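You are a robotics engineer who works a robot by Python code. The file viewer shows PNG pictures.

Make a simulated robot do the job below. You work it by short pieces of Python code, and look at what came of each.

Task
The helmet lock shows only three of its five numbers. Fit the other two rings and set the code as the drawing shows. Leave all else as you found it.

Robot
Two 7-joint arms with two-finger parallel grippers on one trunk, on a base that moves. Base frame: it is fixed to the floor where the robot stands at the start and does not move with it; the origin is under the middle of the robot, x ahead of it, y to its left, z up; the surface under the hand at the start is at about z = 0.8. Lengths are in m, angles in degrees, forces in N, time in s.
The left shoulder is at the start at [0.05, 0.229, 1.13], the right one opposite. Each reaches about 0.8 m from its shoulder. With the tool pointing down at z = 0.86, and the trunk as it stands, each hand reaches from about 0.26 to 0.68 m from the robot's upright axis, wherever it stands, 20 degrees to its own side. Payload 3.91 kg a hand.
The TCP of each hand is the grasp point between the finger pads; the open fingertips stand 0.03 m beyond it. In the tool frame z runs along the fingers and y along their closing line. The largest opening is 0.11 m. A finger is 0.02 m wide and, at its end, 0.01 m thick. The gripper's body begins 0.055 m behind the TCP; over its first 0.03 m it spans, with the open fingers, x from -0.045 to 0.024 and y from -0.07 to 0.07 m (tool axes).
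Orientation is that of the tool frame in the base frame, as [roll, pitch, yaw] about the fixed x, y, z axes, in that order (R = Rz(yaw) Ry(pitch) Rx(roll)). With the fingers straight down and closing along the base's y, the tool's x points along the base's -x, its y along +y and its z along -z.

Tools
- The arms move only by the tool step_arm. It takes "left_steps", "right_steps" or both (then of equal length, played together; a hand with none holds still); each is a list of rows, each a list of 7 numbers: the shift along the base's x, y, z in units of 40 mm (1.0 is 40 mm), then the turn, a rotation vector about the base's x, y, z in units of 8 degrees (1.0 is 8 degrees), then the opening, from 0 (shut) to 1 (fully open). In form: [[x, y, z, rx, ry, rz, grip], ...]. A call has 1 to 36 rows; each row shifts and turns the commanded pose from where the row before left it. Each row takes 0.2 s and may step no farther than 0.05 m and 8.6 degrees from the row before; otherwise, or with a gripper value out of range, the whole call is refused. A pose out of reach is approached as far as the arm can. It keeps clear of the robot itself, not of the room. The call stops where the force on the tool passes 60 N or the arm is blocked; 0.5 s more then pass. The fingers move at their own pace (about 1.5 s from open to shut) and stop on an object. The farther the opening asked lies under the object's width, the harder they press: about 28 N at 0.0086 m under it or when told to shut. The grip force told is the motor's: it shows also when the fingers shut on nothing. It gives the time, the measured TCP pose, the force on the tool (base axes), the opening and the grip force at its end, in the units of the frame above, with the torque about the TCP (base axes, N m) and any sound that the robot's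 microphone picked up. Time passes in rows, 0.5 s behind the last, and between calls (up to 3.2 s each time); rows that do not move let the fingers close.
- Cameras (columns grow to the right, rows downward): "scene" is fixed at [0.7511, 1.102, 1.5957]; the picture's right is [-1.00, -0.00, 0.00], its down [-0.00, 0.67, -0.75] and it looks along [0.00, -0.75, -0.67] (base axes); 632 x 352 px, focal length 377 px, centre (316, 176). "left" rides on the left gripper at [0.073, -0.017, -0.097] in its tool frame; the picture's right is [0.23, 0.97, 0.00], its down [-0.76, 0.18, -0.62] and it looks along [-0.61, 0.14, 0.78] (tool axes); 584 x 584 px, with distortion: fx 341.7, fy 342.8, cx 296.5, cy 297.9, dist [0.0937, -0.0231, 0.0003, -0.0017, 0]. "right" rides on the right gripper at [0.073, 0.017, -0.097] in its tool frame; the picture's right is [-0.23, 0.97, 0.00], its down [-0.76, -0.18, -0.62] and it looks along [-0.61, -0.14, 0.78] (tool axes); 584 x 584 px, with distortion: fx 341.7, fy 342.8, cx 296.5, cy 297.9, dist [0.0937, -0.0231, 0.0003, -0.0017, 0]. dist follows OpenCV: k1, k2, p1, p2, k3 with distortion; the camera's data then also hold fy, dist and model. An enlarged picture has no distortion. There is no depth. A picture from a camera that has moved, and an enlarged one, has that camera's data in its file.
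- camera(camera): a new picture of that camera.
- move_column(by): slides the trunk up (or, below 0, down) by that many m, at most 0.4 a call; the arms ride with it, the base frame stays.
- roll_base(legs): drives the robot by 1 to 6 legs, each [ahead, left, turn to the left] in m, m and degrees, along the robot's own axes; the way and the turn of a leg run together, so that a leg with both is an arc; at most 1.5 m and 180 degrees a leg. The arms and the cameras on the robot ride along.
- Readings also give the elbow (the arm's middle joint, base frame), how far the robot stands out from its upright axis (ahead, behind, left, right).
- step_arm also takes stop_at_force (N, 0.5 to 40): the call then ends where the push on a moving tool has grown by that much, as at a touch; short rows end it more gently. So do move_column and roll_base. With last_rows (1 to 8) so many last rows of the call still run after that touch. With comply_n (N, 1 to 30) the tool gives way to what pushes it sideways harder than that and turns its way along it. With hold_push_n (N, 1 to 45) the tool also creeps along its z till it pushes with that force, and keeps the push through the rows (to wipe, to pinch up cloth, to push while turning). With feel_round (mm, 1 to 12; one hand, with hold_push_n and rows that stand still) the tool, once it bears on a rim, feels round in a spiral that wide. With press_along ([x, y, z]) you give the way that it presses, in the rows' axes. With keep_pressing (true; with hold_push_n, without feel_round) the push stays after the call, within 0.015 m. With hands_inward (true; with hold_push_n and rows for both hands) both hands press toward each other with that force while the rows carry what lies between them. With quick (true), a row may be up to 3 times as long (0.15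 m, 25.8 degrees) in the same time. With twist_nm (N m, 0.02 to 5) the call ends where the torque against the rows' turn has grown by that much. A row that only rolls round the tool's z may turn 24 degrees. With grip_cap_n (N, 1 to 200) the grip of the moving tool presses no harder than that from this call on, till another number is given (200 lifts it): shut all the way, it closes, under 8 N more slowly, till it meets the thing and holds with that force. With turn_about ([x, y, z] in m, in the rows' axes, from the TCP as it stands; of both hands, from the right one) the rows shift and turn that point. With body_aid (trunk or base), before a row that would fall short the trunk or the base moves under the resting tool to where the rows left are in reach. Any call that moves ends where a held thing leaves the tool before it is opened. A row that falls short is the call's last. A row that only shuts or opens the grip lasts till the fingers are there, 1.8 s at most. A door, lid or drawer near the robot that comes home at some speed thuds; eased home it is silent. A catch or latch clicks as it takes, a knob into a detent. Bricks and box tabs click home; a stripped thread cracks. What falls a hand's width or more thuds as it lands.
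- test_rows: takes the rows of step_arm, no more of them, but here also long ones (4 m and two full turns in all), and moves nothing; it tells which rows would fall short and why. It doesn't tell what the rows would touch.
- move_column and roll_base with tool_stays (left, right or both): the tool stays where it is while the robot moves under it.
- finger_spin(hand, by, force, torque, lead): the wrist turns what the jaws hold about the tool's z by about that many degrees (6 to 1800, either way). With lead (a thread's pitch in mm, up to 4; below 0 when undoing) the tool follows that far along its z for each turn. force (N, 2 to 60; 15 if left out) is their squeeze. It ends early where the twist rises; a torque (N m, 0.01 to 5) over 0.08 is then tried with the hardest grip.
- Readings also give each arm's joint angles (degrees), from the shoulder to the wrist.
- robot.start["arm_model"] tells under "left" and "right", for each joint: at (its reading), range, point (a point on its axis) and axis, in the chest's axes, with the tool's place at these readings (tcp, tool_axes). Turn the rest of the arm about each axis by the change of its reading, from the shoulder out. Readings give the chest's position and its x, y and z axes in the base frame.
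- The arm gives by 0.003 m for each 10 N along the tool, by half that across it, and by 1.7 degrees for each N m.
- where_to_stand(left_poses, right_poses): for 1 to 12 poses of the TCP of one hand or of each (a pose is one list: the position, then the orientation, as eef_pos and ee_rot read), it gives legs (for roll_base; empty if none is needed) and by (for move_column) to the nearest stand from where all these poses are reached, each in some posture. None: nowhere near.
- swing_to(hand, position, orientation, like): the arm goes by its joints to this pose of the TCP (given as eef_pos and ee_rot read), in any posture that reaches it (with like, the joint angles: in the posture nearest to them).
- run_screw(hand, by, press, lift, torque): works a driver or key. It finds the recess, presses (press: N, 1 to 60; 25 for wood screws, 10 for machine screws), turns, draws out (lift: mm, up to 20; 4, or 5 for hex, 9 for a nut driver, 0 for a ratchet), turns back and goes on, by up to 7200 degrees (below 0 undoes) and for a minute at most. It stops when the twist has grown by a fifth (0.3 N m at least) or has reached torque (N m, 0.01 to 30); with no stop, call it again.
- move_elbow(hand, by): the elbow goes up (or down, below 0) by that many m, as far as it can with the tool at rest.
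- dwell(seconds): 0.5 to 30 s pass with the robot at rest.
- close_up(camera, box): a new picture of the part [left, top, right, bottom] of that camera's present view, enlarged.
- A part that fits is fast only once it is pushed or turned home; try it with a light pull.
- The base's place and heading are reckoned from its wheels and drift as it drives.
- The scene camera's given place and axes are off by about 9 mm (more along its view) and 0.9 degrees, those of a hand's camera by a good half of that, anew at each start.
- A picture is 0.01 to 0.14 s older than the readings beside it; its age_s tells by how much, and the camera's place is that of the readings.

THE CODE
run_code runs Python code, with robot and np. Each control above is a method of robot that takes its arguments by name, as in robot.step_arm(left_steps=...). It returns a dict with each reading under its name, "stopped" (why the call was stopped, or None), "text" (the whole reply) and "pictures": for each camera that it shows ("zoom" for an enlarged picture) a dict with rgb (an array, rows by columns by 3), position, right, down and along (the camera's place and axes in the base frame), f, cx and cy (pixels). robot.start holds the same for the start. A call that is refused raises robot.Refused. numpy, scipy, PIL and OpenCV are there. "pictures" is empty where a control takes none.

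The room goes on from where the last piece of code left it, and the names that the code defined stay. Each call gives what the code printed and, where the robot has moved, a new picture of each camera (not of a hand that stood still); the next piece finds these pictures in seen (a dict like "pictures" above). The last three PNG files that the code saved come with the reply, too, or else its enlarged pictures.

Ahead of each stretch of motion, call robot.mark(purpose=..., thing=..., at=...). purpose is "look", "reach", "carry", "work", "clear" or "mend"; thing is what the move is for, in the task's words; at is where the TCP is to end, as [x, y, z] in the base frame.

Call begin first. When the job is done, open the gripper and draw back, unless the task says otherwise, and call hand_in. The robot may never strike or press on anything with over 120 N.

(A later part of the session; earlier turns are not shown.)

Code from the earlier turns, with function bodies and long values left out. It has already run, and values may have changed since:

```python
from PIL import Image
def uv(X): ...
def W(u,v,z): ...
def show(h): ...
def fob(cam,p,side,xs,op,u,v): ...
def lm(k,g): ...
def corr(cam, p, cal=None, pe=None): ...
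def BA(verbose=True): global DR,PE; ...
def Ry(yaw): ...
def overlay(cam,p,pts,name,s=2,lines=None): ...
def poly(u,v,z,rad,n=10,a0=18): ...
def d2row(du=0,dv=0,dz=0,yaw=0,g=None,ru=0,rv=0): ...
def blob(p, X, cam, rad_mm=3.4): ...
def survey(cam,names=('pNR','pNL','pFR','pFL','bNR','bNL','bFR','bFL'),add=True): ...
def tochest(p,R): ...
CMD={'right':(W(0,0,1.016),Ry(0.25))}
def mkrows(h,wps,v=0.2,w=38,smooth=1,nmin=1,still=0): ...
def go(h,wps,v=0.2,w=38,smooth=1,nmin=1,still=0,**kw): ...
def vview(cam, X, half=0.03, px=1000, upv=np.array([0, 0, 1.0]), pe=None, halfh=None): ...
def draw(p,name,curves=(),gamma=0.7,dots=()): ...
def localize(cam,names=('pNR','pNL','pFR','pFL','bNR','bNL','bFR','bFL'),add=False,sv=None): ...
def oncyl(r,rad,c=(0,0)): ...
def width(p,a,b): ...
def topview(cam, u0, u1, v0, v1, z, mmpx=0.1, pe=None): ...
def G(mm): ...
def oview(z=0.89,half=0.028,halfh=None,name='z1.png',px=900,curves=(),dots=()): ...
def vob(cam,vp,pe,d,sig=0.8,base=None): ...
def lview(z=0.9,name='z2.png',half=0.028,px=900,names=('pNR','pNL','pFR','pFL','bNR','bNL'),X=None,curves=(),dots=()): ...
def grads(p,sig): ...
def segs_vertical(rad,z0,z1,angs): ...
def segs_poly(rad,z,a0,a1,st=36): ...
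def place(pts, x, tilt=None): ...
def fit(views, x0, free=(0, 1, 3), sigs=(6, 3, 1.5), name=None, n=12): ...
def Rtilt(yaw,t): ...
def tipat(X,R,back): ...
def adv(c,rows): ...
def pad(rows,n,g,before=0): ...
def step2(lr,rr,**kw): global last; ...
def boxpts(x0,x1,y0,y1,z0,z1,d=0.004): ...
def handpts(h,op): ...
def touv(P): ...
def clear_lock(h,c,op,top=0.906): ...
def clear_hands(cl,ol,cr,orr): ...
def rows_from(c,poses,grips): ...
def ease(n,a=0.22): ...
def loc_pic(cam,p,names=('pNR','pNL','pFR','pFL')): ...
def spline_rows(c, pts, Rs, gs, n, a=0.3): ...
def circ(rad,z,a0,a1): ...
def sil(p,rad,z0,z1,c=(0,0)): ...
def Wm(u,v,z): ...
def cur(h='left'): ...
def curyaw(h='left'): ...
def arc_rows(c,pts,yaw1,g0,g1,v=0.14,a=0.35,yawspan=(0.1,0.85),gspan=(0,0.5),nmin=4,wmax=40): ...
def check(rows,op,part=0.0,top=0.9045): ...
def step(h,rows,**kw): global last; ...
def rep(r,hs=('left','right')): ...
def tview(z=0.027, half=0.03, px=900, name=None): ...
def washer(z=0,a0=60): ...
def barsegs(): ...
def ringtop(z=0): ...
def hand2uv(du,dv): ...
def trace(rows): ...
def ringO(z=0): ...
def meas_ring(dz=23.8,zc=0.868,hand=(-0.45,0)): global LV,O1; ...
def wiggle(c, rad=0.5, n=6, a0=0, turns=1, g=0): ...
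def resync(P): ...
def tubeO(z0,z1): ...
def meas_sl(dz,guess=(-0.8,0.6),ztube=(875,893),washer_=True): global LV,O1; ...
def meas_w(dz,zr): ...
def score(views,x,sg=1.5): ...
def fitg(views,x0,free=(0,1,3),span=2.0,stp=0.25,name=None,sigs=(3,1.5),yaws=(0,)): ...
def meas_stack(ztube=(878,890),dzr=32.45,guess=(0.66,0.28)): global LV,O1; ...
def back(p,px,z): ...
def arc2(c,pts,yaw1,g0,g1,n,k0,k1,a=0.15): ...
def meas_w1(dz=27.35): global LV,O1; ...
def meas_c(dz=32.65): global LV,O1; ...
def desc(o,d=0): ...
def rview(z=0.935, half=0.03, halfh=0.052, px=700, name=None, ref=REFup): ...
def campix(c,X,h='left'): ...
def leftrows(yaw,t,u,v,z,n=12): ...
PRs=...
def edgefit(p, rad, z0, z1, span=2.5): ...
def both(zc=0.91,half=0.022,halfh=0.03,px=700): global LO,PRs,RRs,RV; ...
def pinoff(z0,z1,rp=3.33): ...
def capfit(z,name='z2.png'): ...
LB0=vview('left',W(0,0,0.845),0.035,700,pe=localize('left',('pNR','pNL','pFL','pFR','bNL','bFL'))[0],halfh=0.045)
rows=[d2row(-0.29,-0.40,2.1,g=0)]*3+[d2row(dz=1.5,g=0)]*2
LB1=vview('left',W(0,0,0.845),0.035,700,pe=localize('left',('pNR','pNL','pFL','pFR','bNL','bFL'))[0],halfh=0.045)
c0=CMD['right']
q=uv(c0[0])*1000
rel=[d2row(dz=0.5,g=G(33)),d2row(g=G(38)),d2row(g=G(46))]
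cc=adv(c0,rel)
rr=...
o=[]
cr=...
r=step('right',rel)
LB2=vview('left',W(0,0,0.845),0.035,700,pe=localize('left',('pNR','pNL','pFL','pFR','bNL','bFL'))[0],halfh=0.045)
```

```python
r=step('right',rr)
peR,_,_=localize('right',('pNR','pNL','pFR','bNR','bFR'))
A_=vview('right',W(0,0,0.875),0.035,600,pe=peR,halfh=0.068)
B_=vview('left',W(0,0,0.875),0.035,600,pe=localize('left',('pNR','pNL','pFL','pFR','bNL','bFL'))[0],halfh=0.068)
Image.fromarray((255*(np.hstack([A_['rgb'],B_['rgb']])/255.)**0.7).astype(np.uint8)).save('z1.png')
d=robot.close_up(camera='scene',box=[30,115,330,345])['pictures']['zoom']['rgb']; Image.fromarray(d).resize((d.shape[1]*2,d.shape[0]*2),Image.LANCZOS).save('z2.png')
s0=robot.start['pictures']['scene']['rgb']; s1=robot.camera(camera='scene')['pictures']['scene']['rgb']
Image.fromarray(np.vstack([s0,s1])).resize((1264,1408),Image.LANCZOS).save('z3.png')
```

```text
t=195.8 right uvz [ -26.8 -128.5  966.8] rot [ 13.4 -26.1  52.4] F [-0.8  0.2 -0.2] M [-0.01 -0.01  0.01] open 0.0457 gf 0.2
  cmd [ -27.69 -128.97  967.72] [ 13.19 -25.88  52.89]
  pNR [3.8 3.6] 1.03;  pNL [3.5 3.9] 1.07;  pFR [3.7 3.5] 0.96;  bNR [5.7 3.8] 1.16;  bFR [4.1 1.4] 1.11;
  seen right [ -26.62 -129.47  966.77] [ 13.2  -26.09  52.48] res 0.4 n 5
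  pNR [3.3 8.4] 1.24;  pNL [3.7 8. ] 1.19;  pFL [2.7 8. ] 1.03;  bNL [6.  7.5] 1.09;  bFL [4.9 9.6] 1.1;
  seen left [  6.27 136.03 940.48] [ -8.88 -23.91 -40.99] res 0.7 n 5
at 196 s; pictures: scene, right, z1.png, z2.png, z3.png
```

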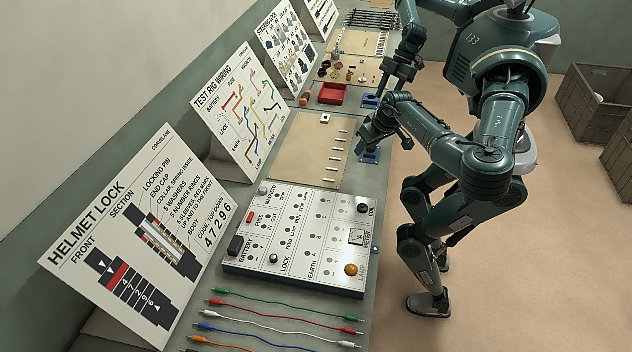

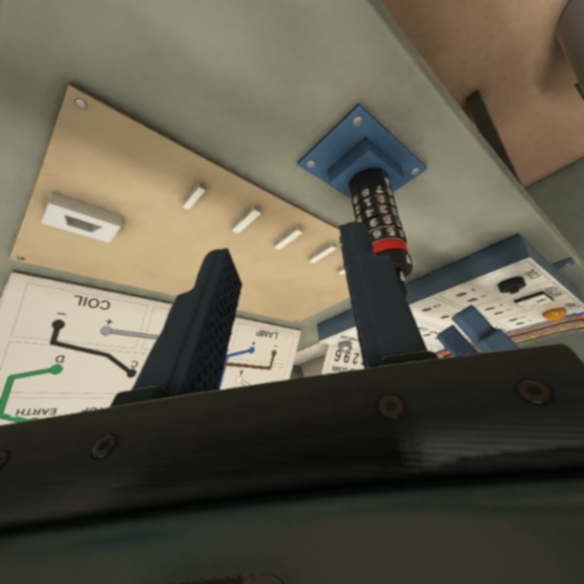

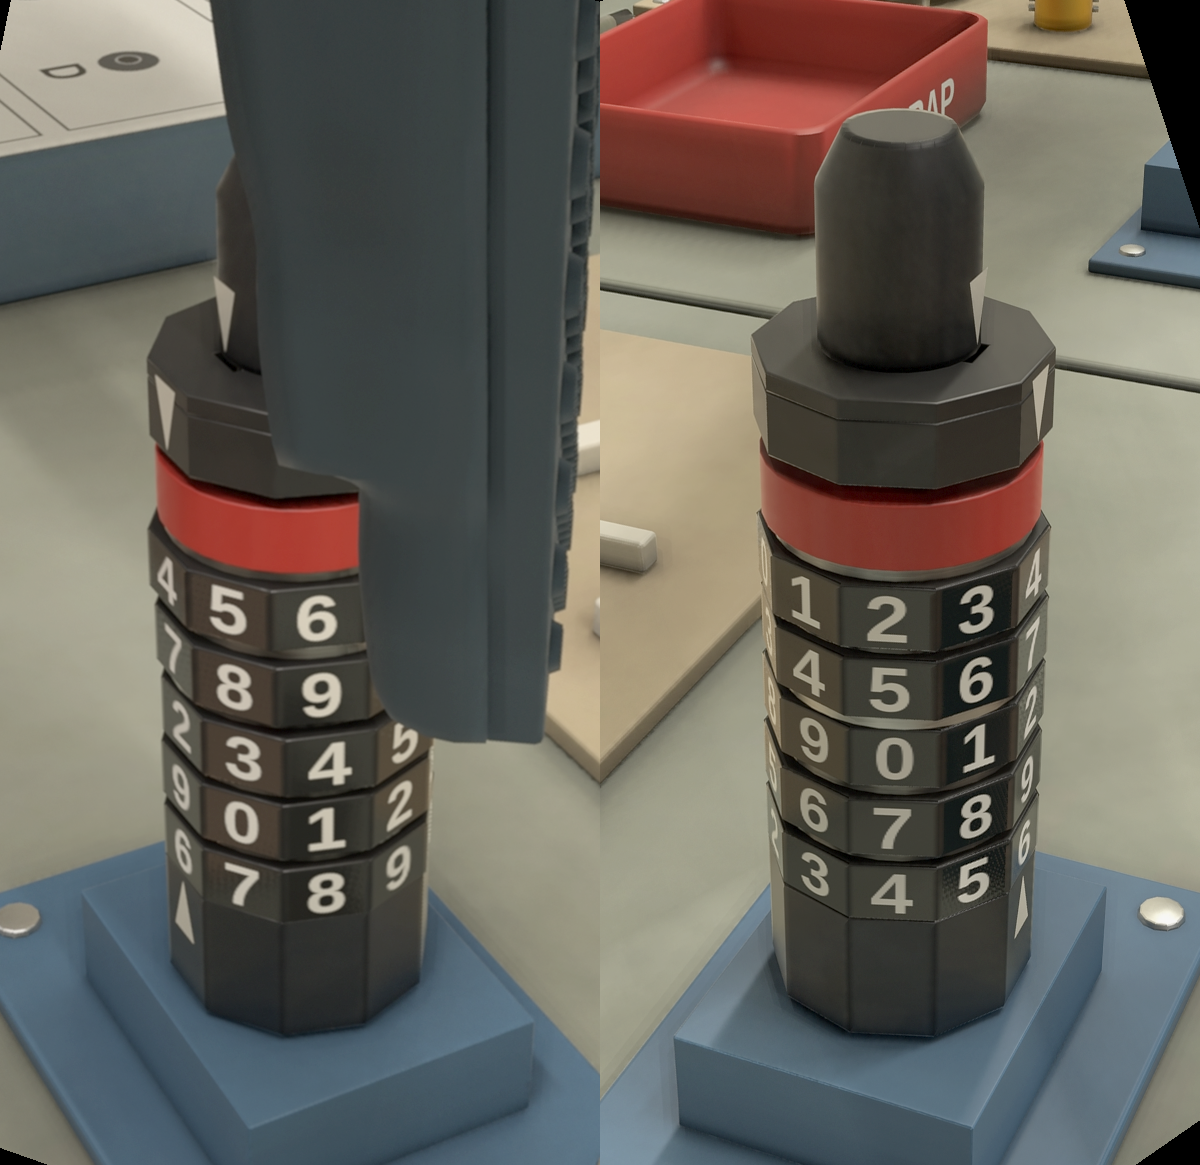

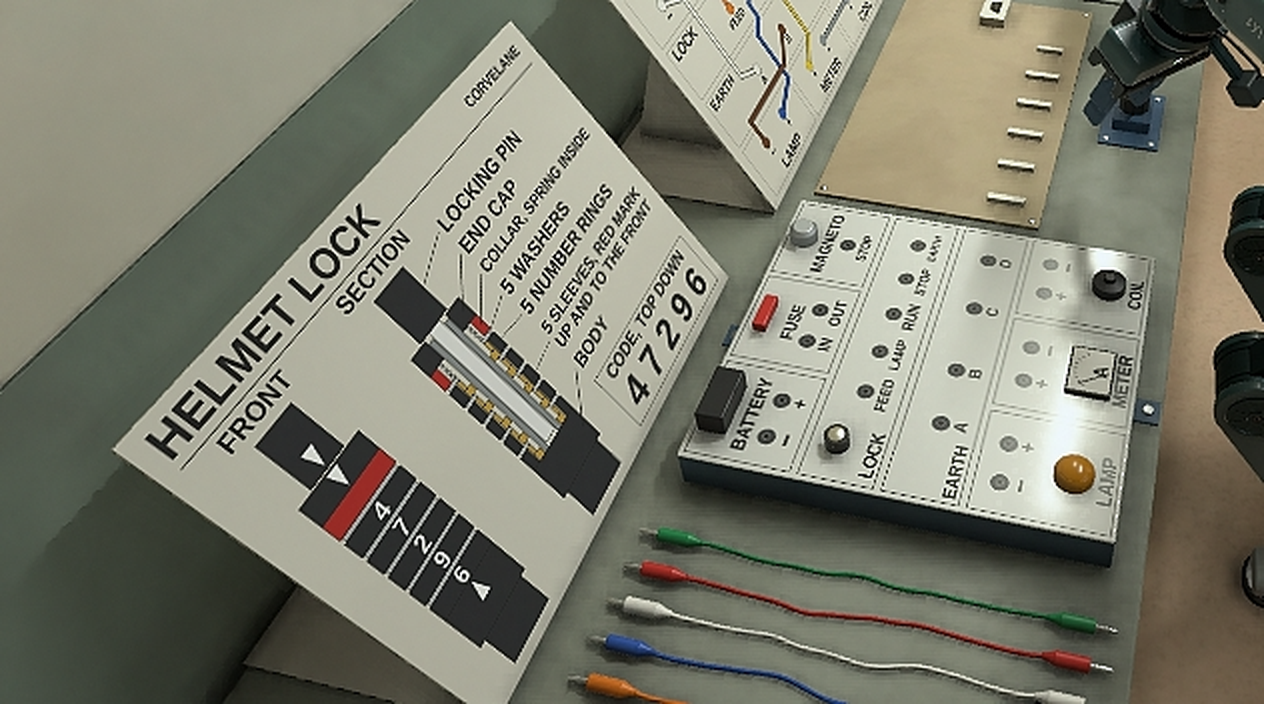

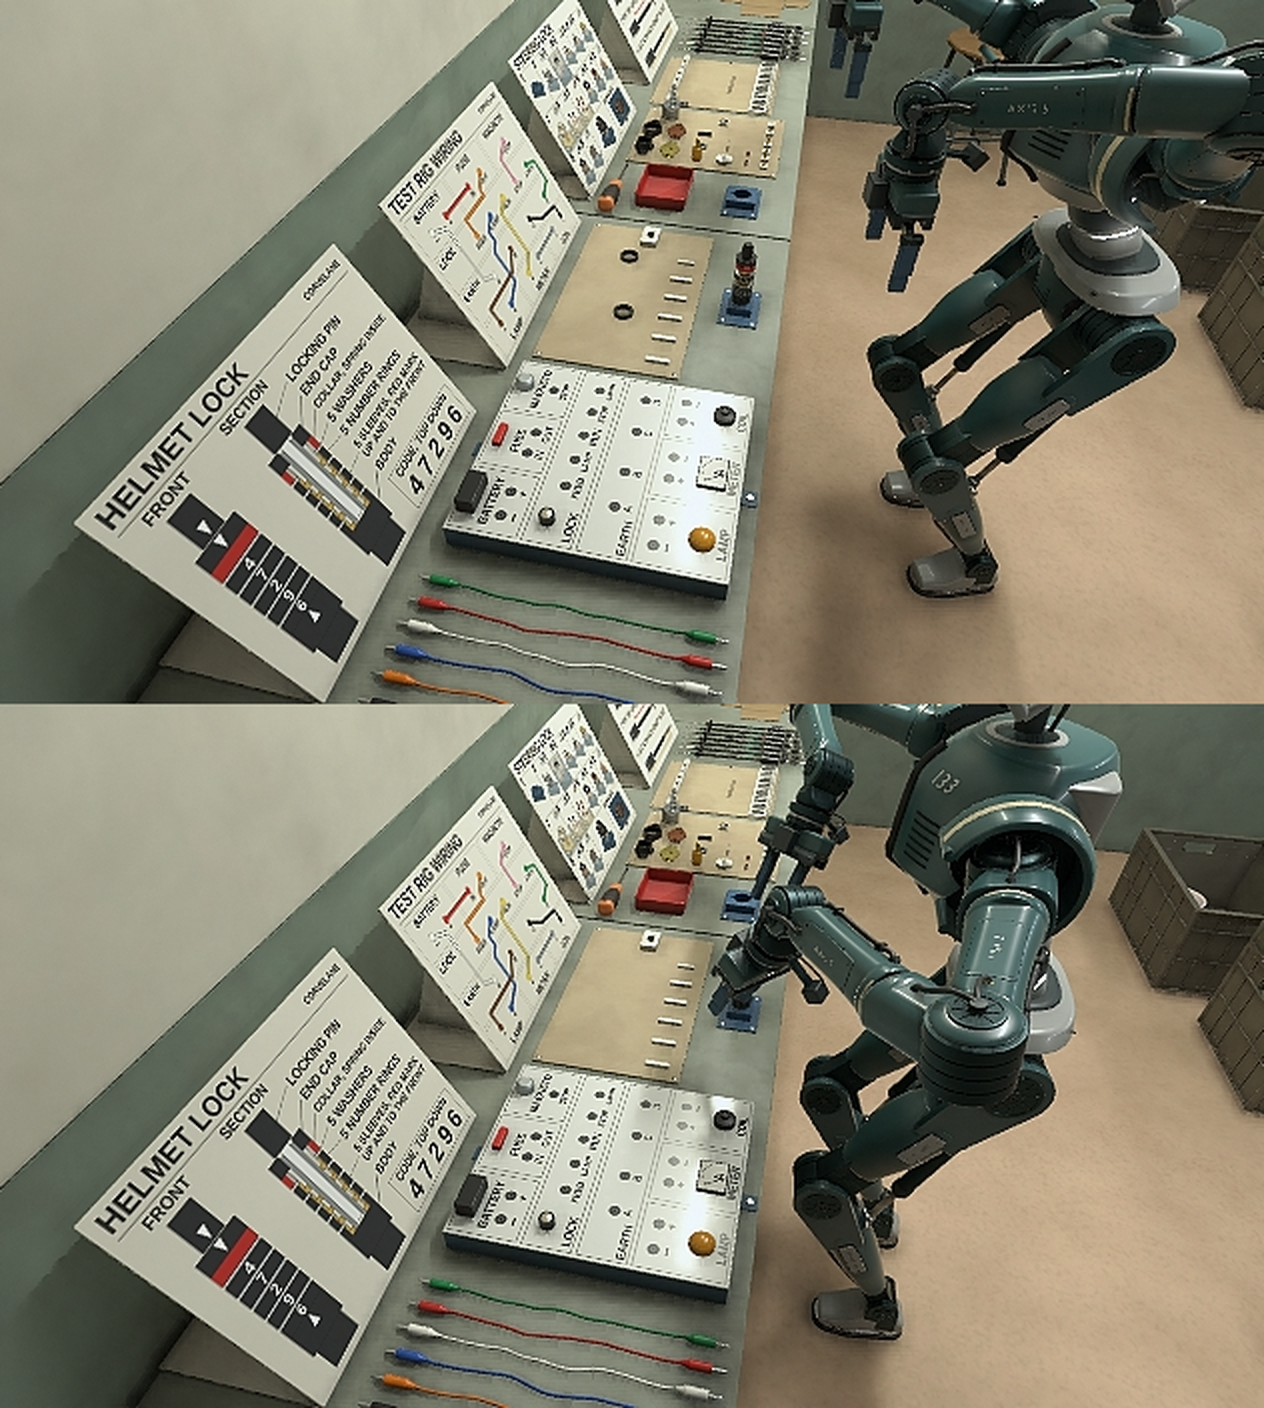

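Request:
hand_in()

```text
Handed in.
```

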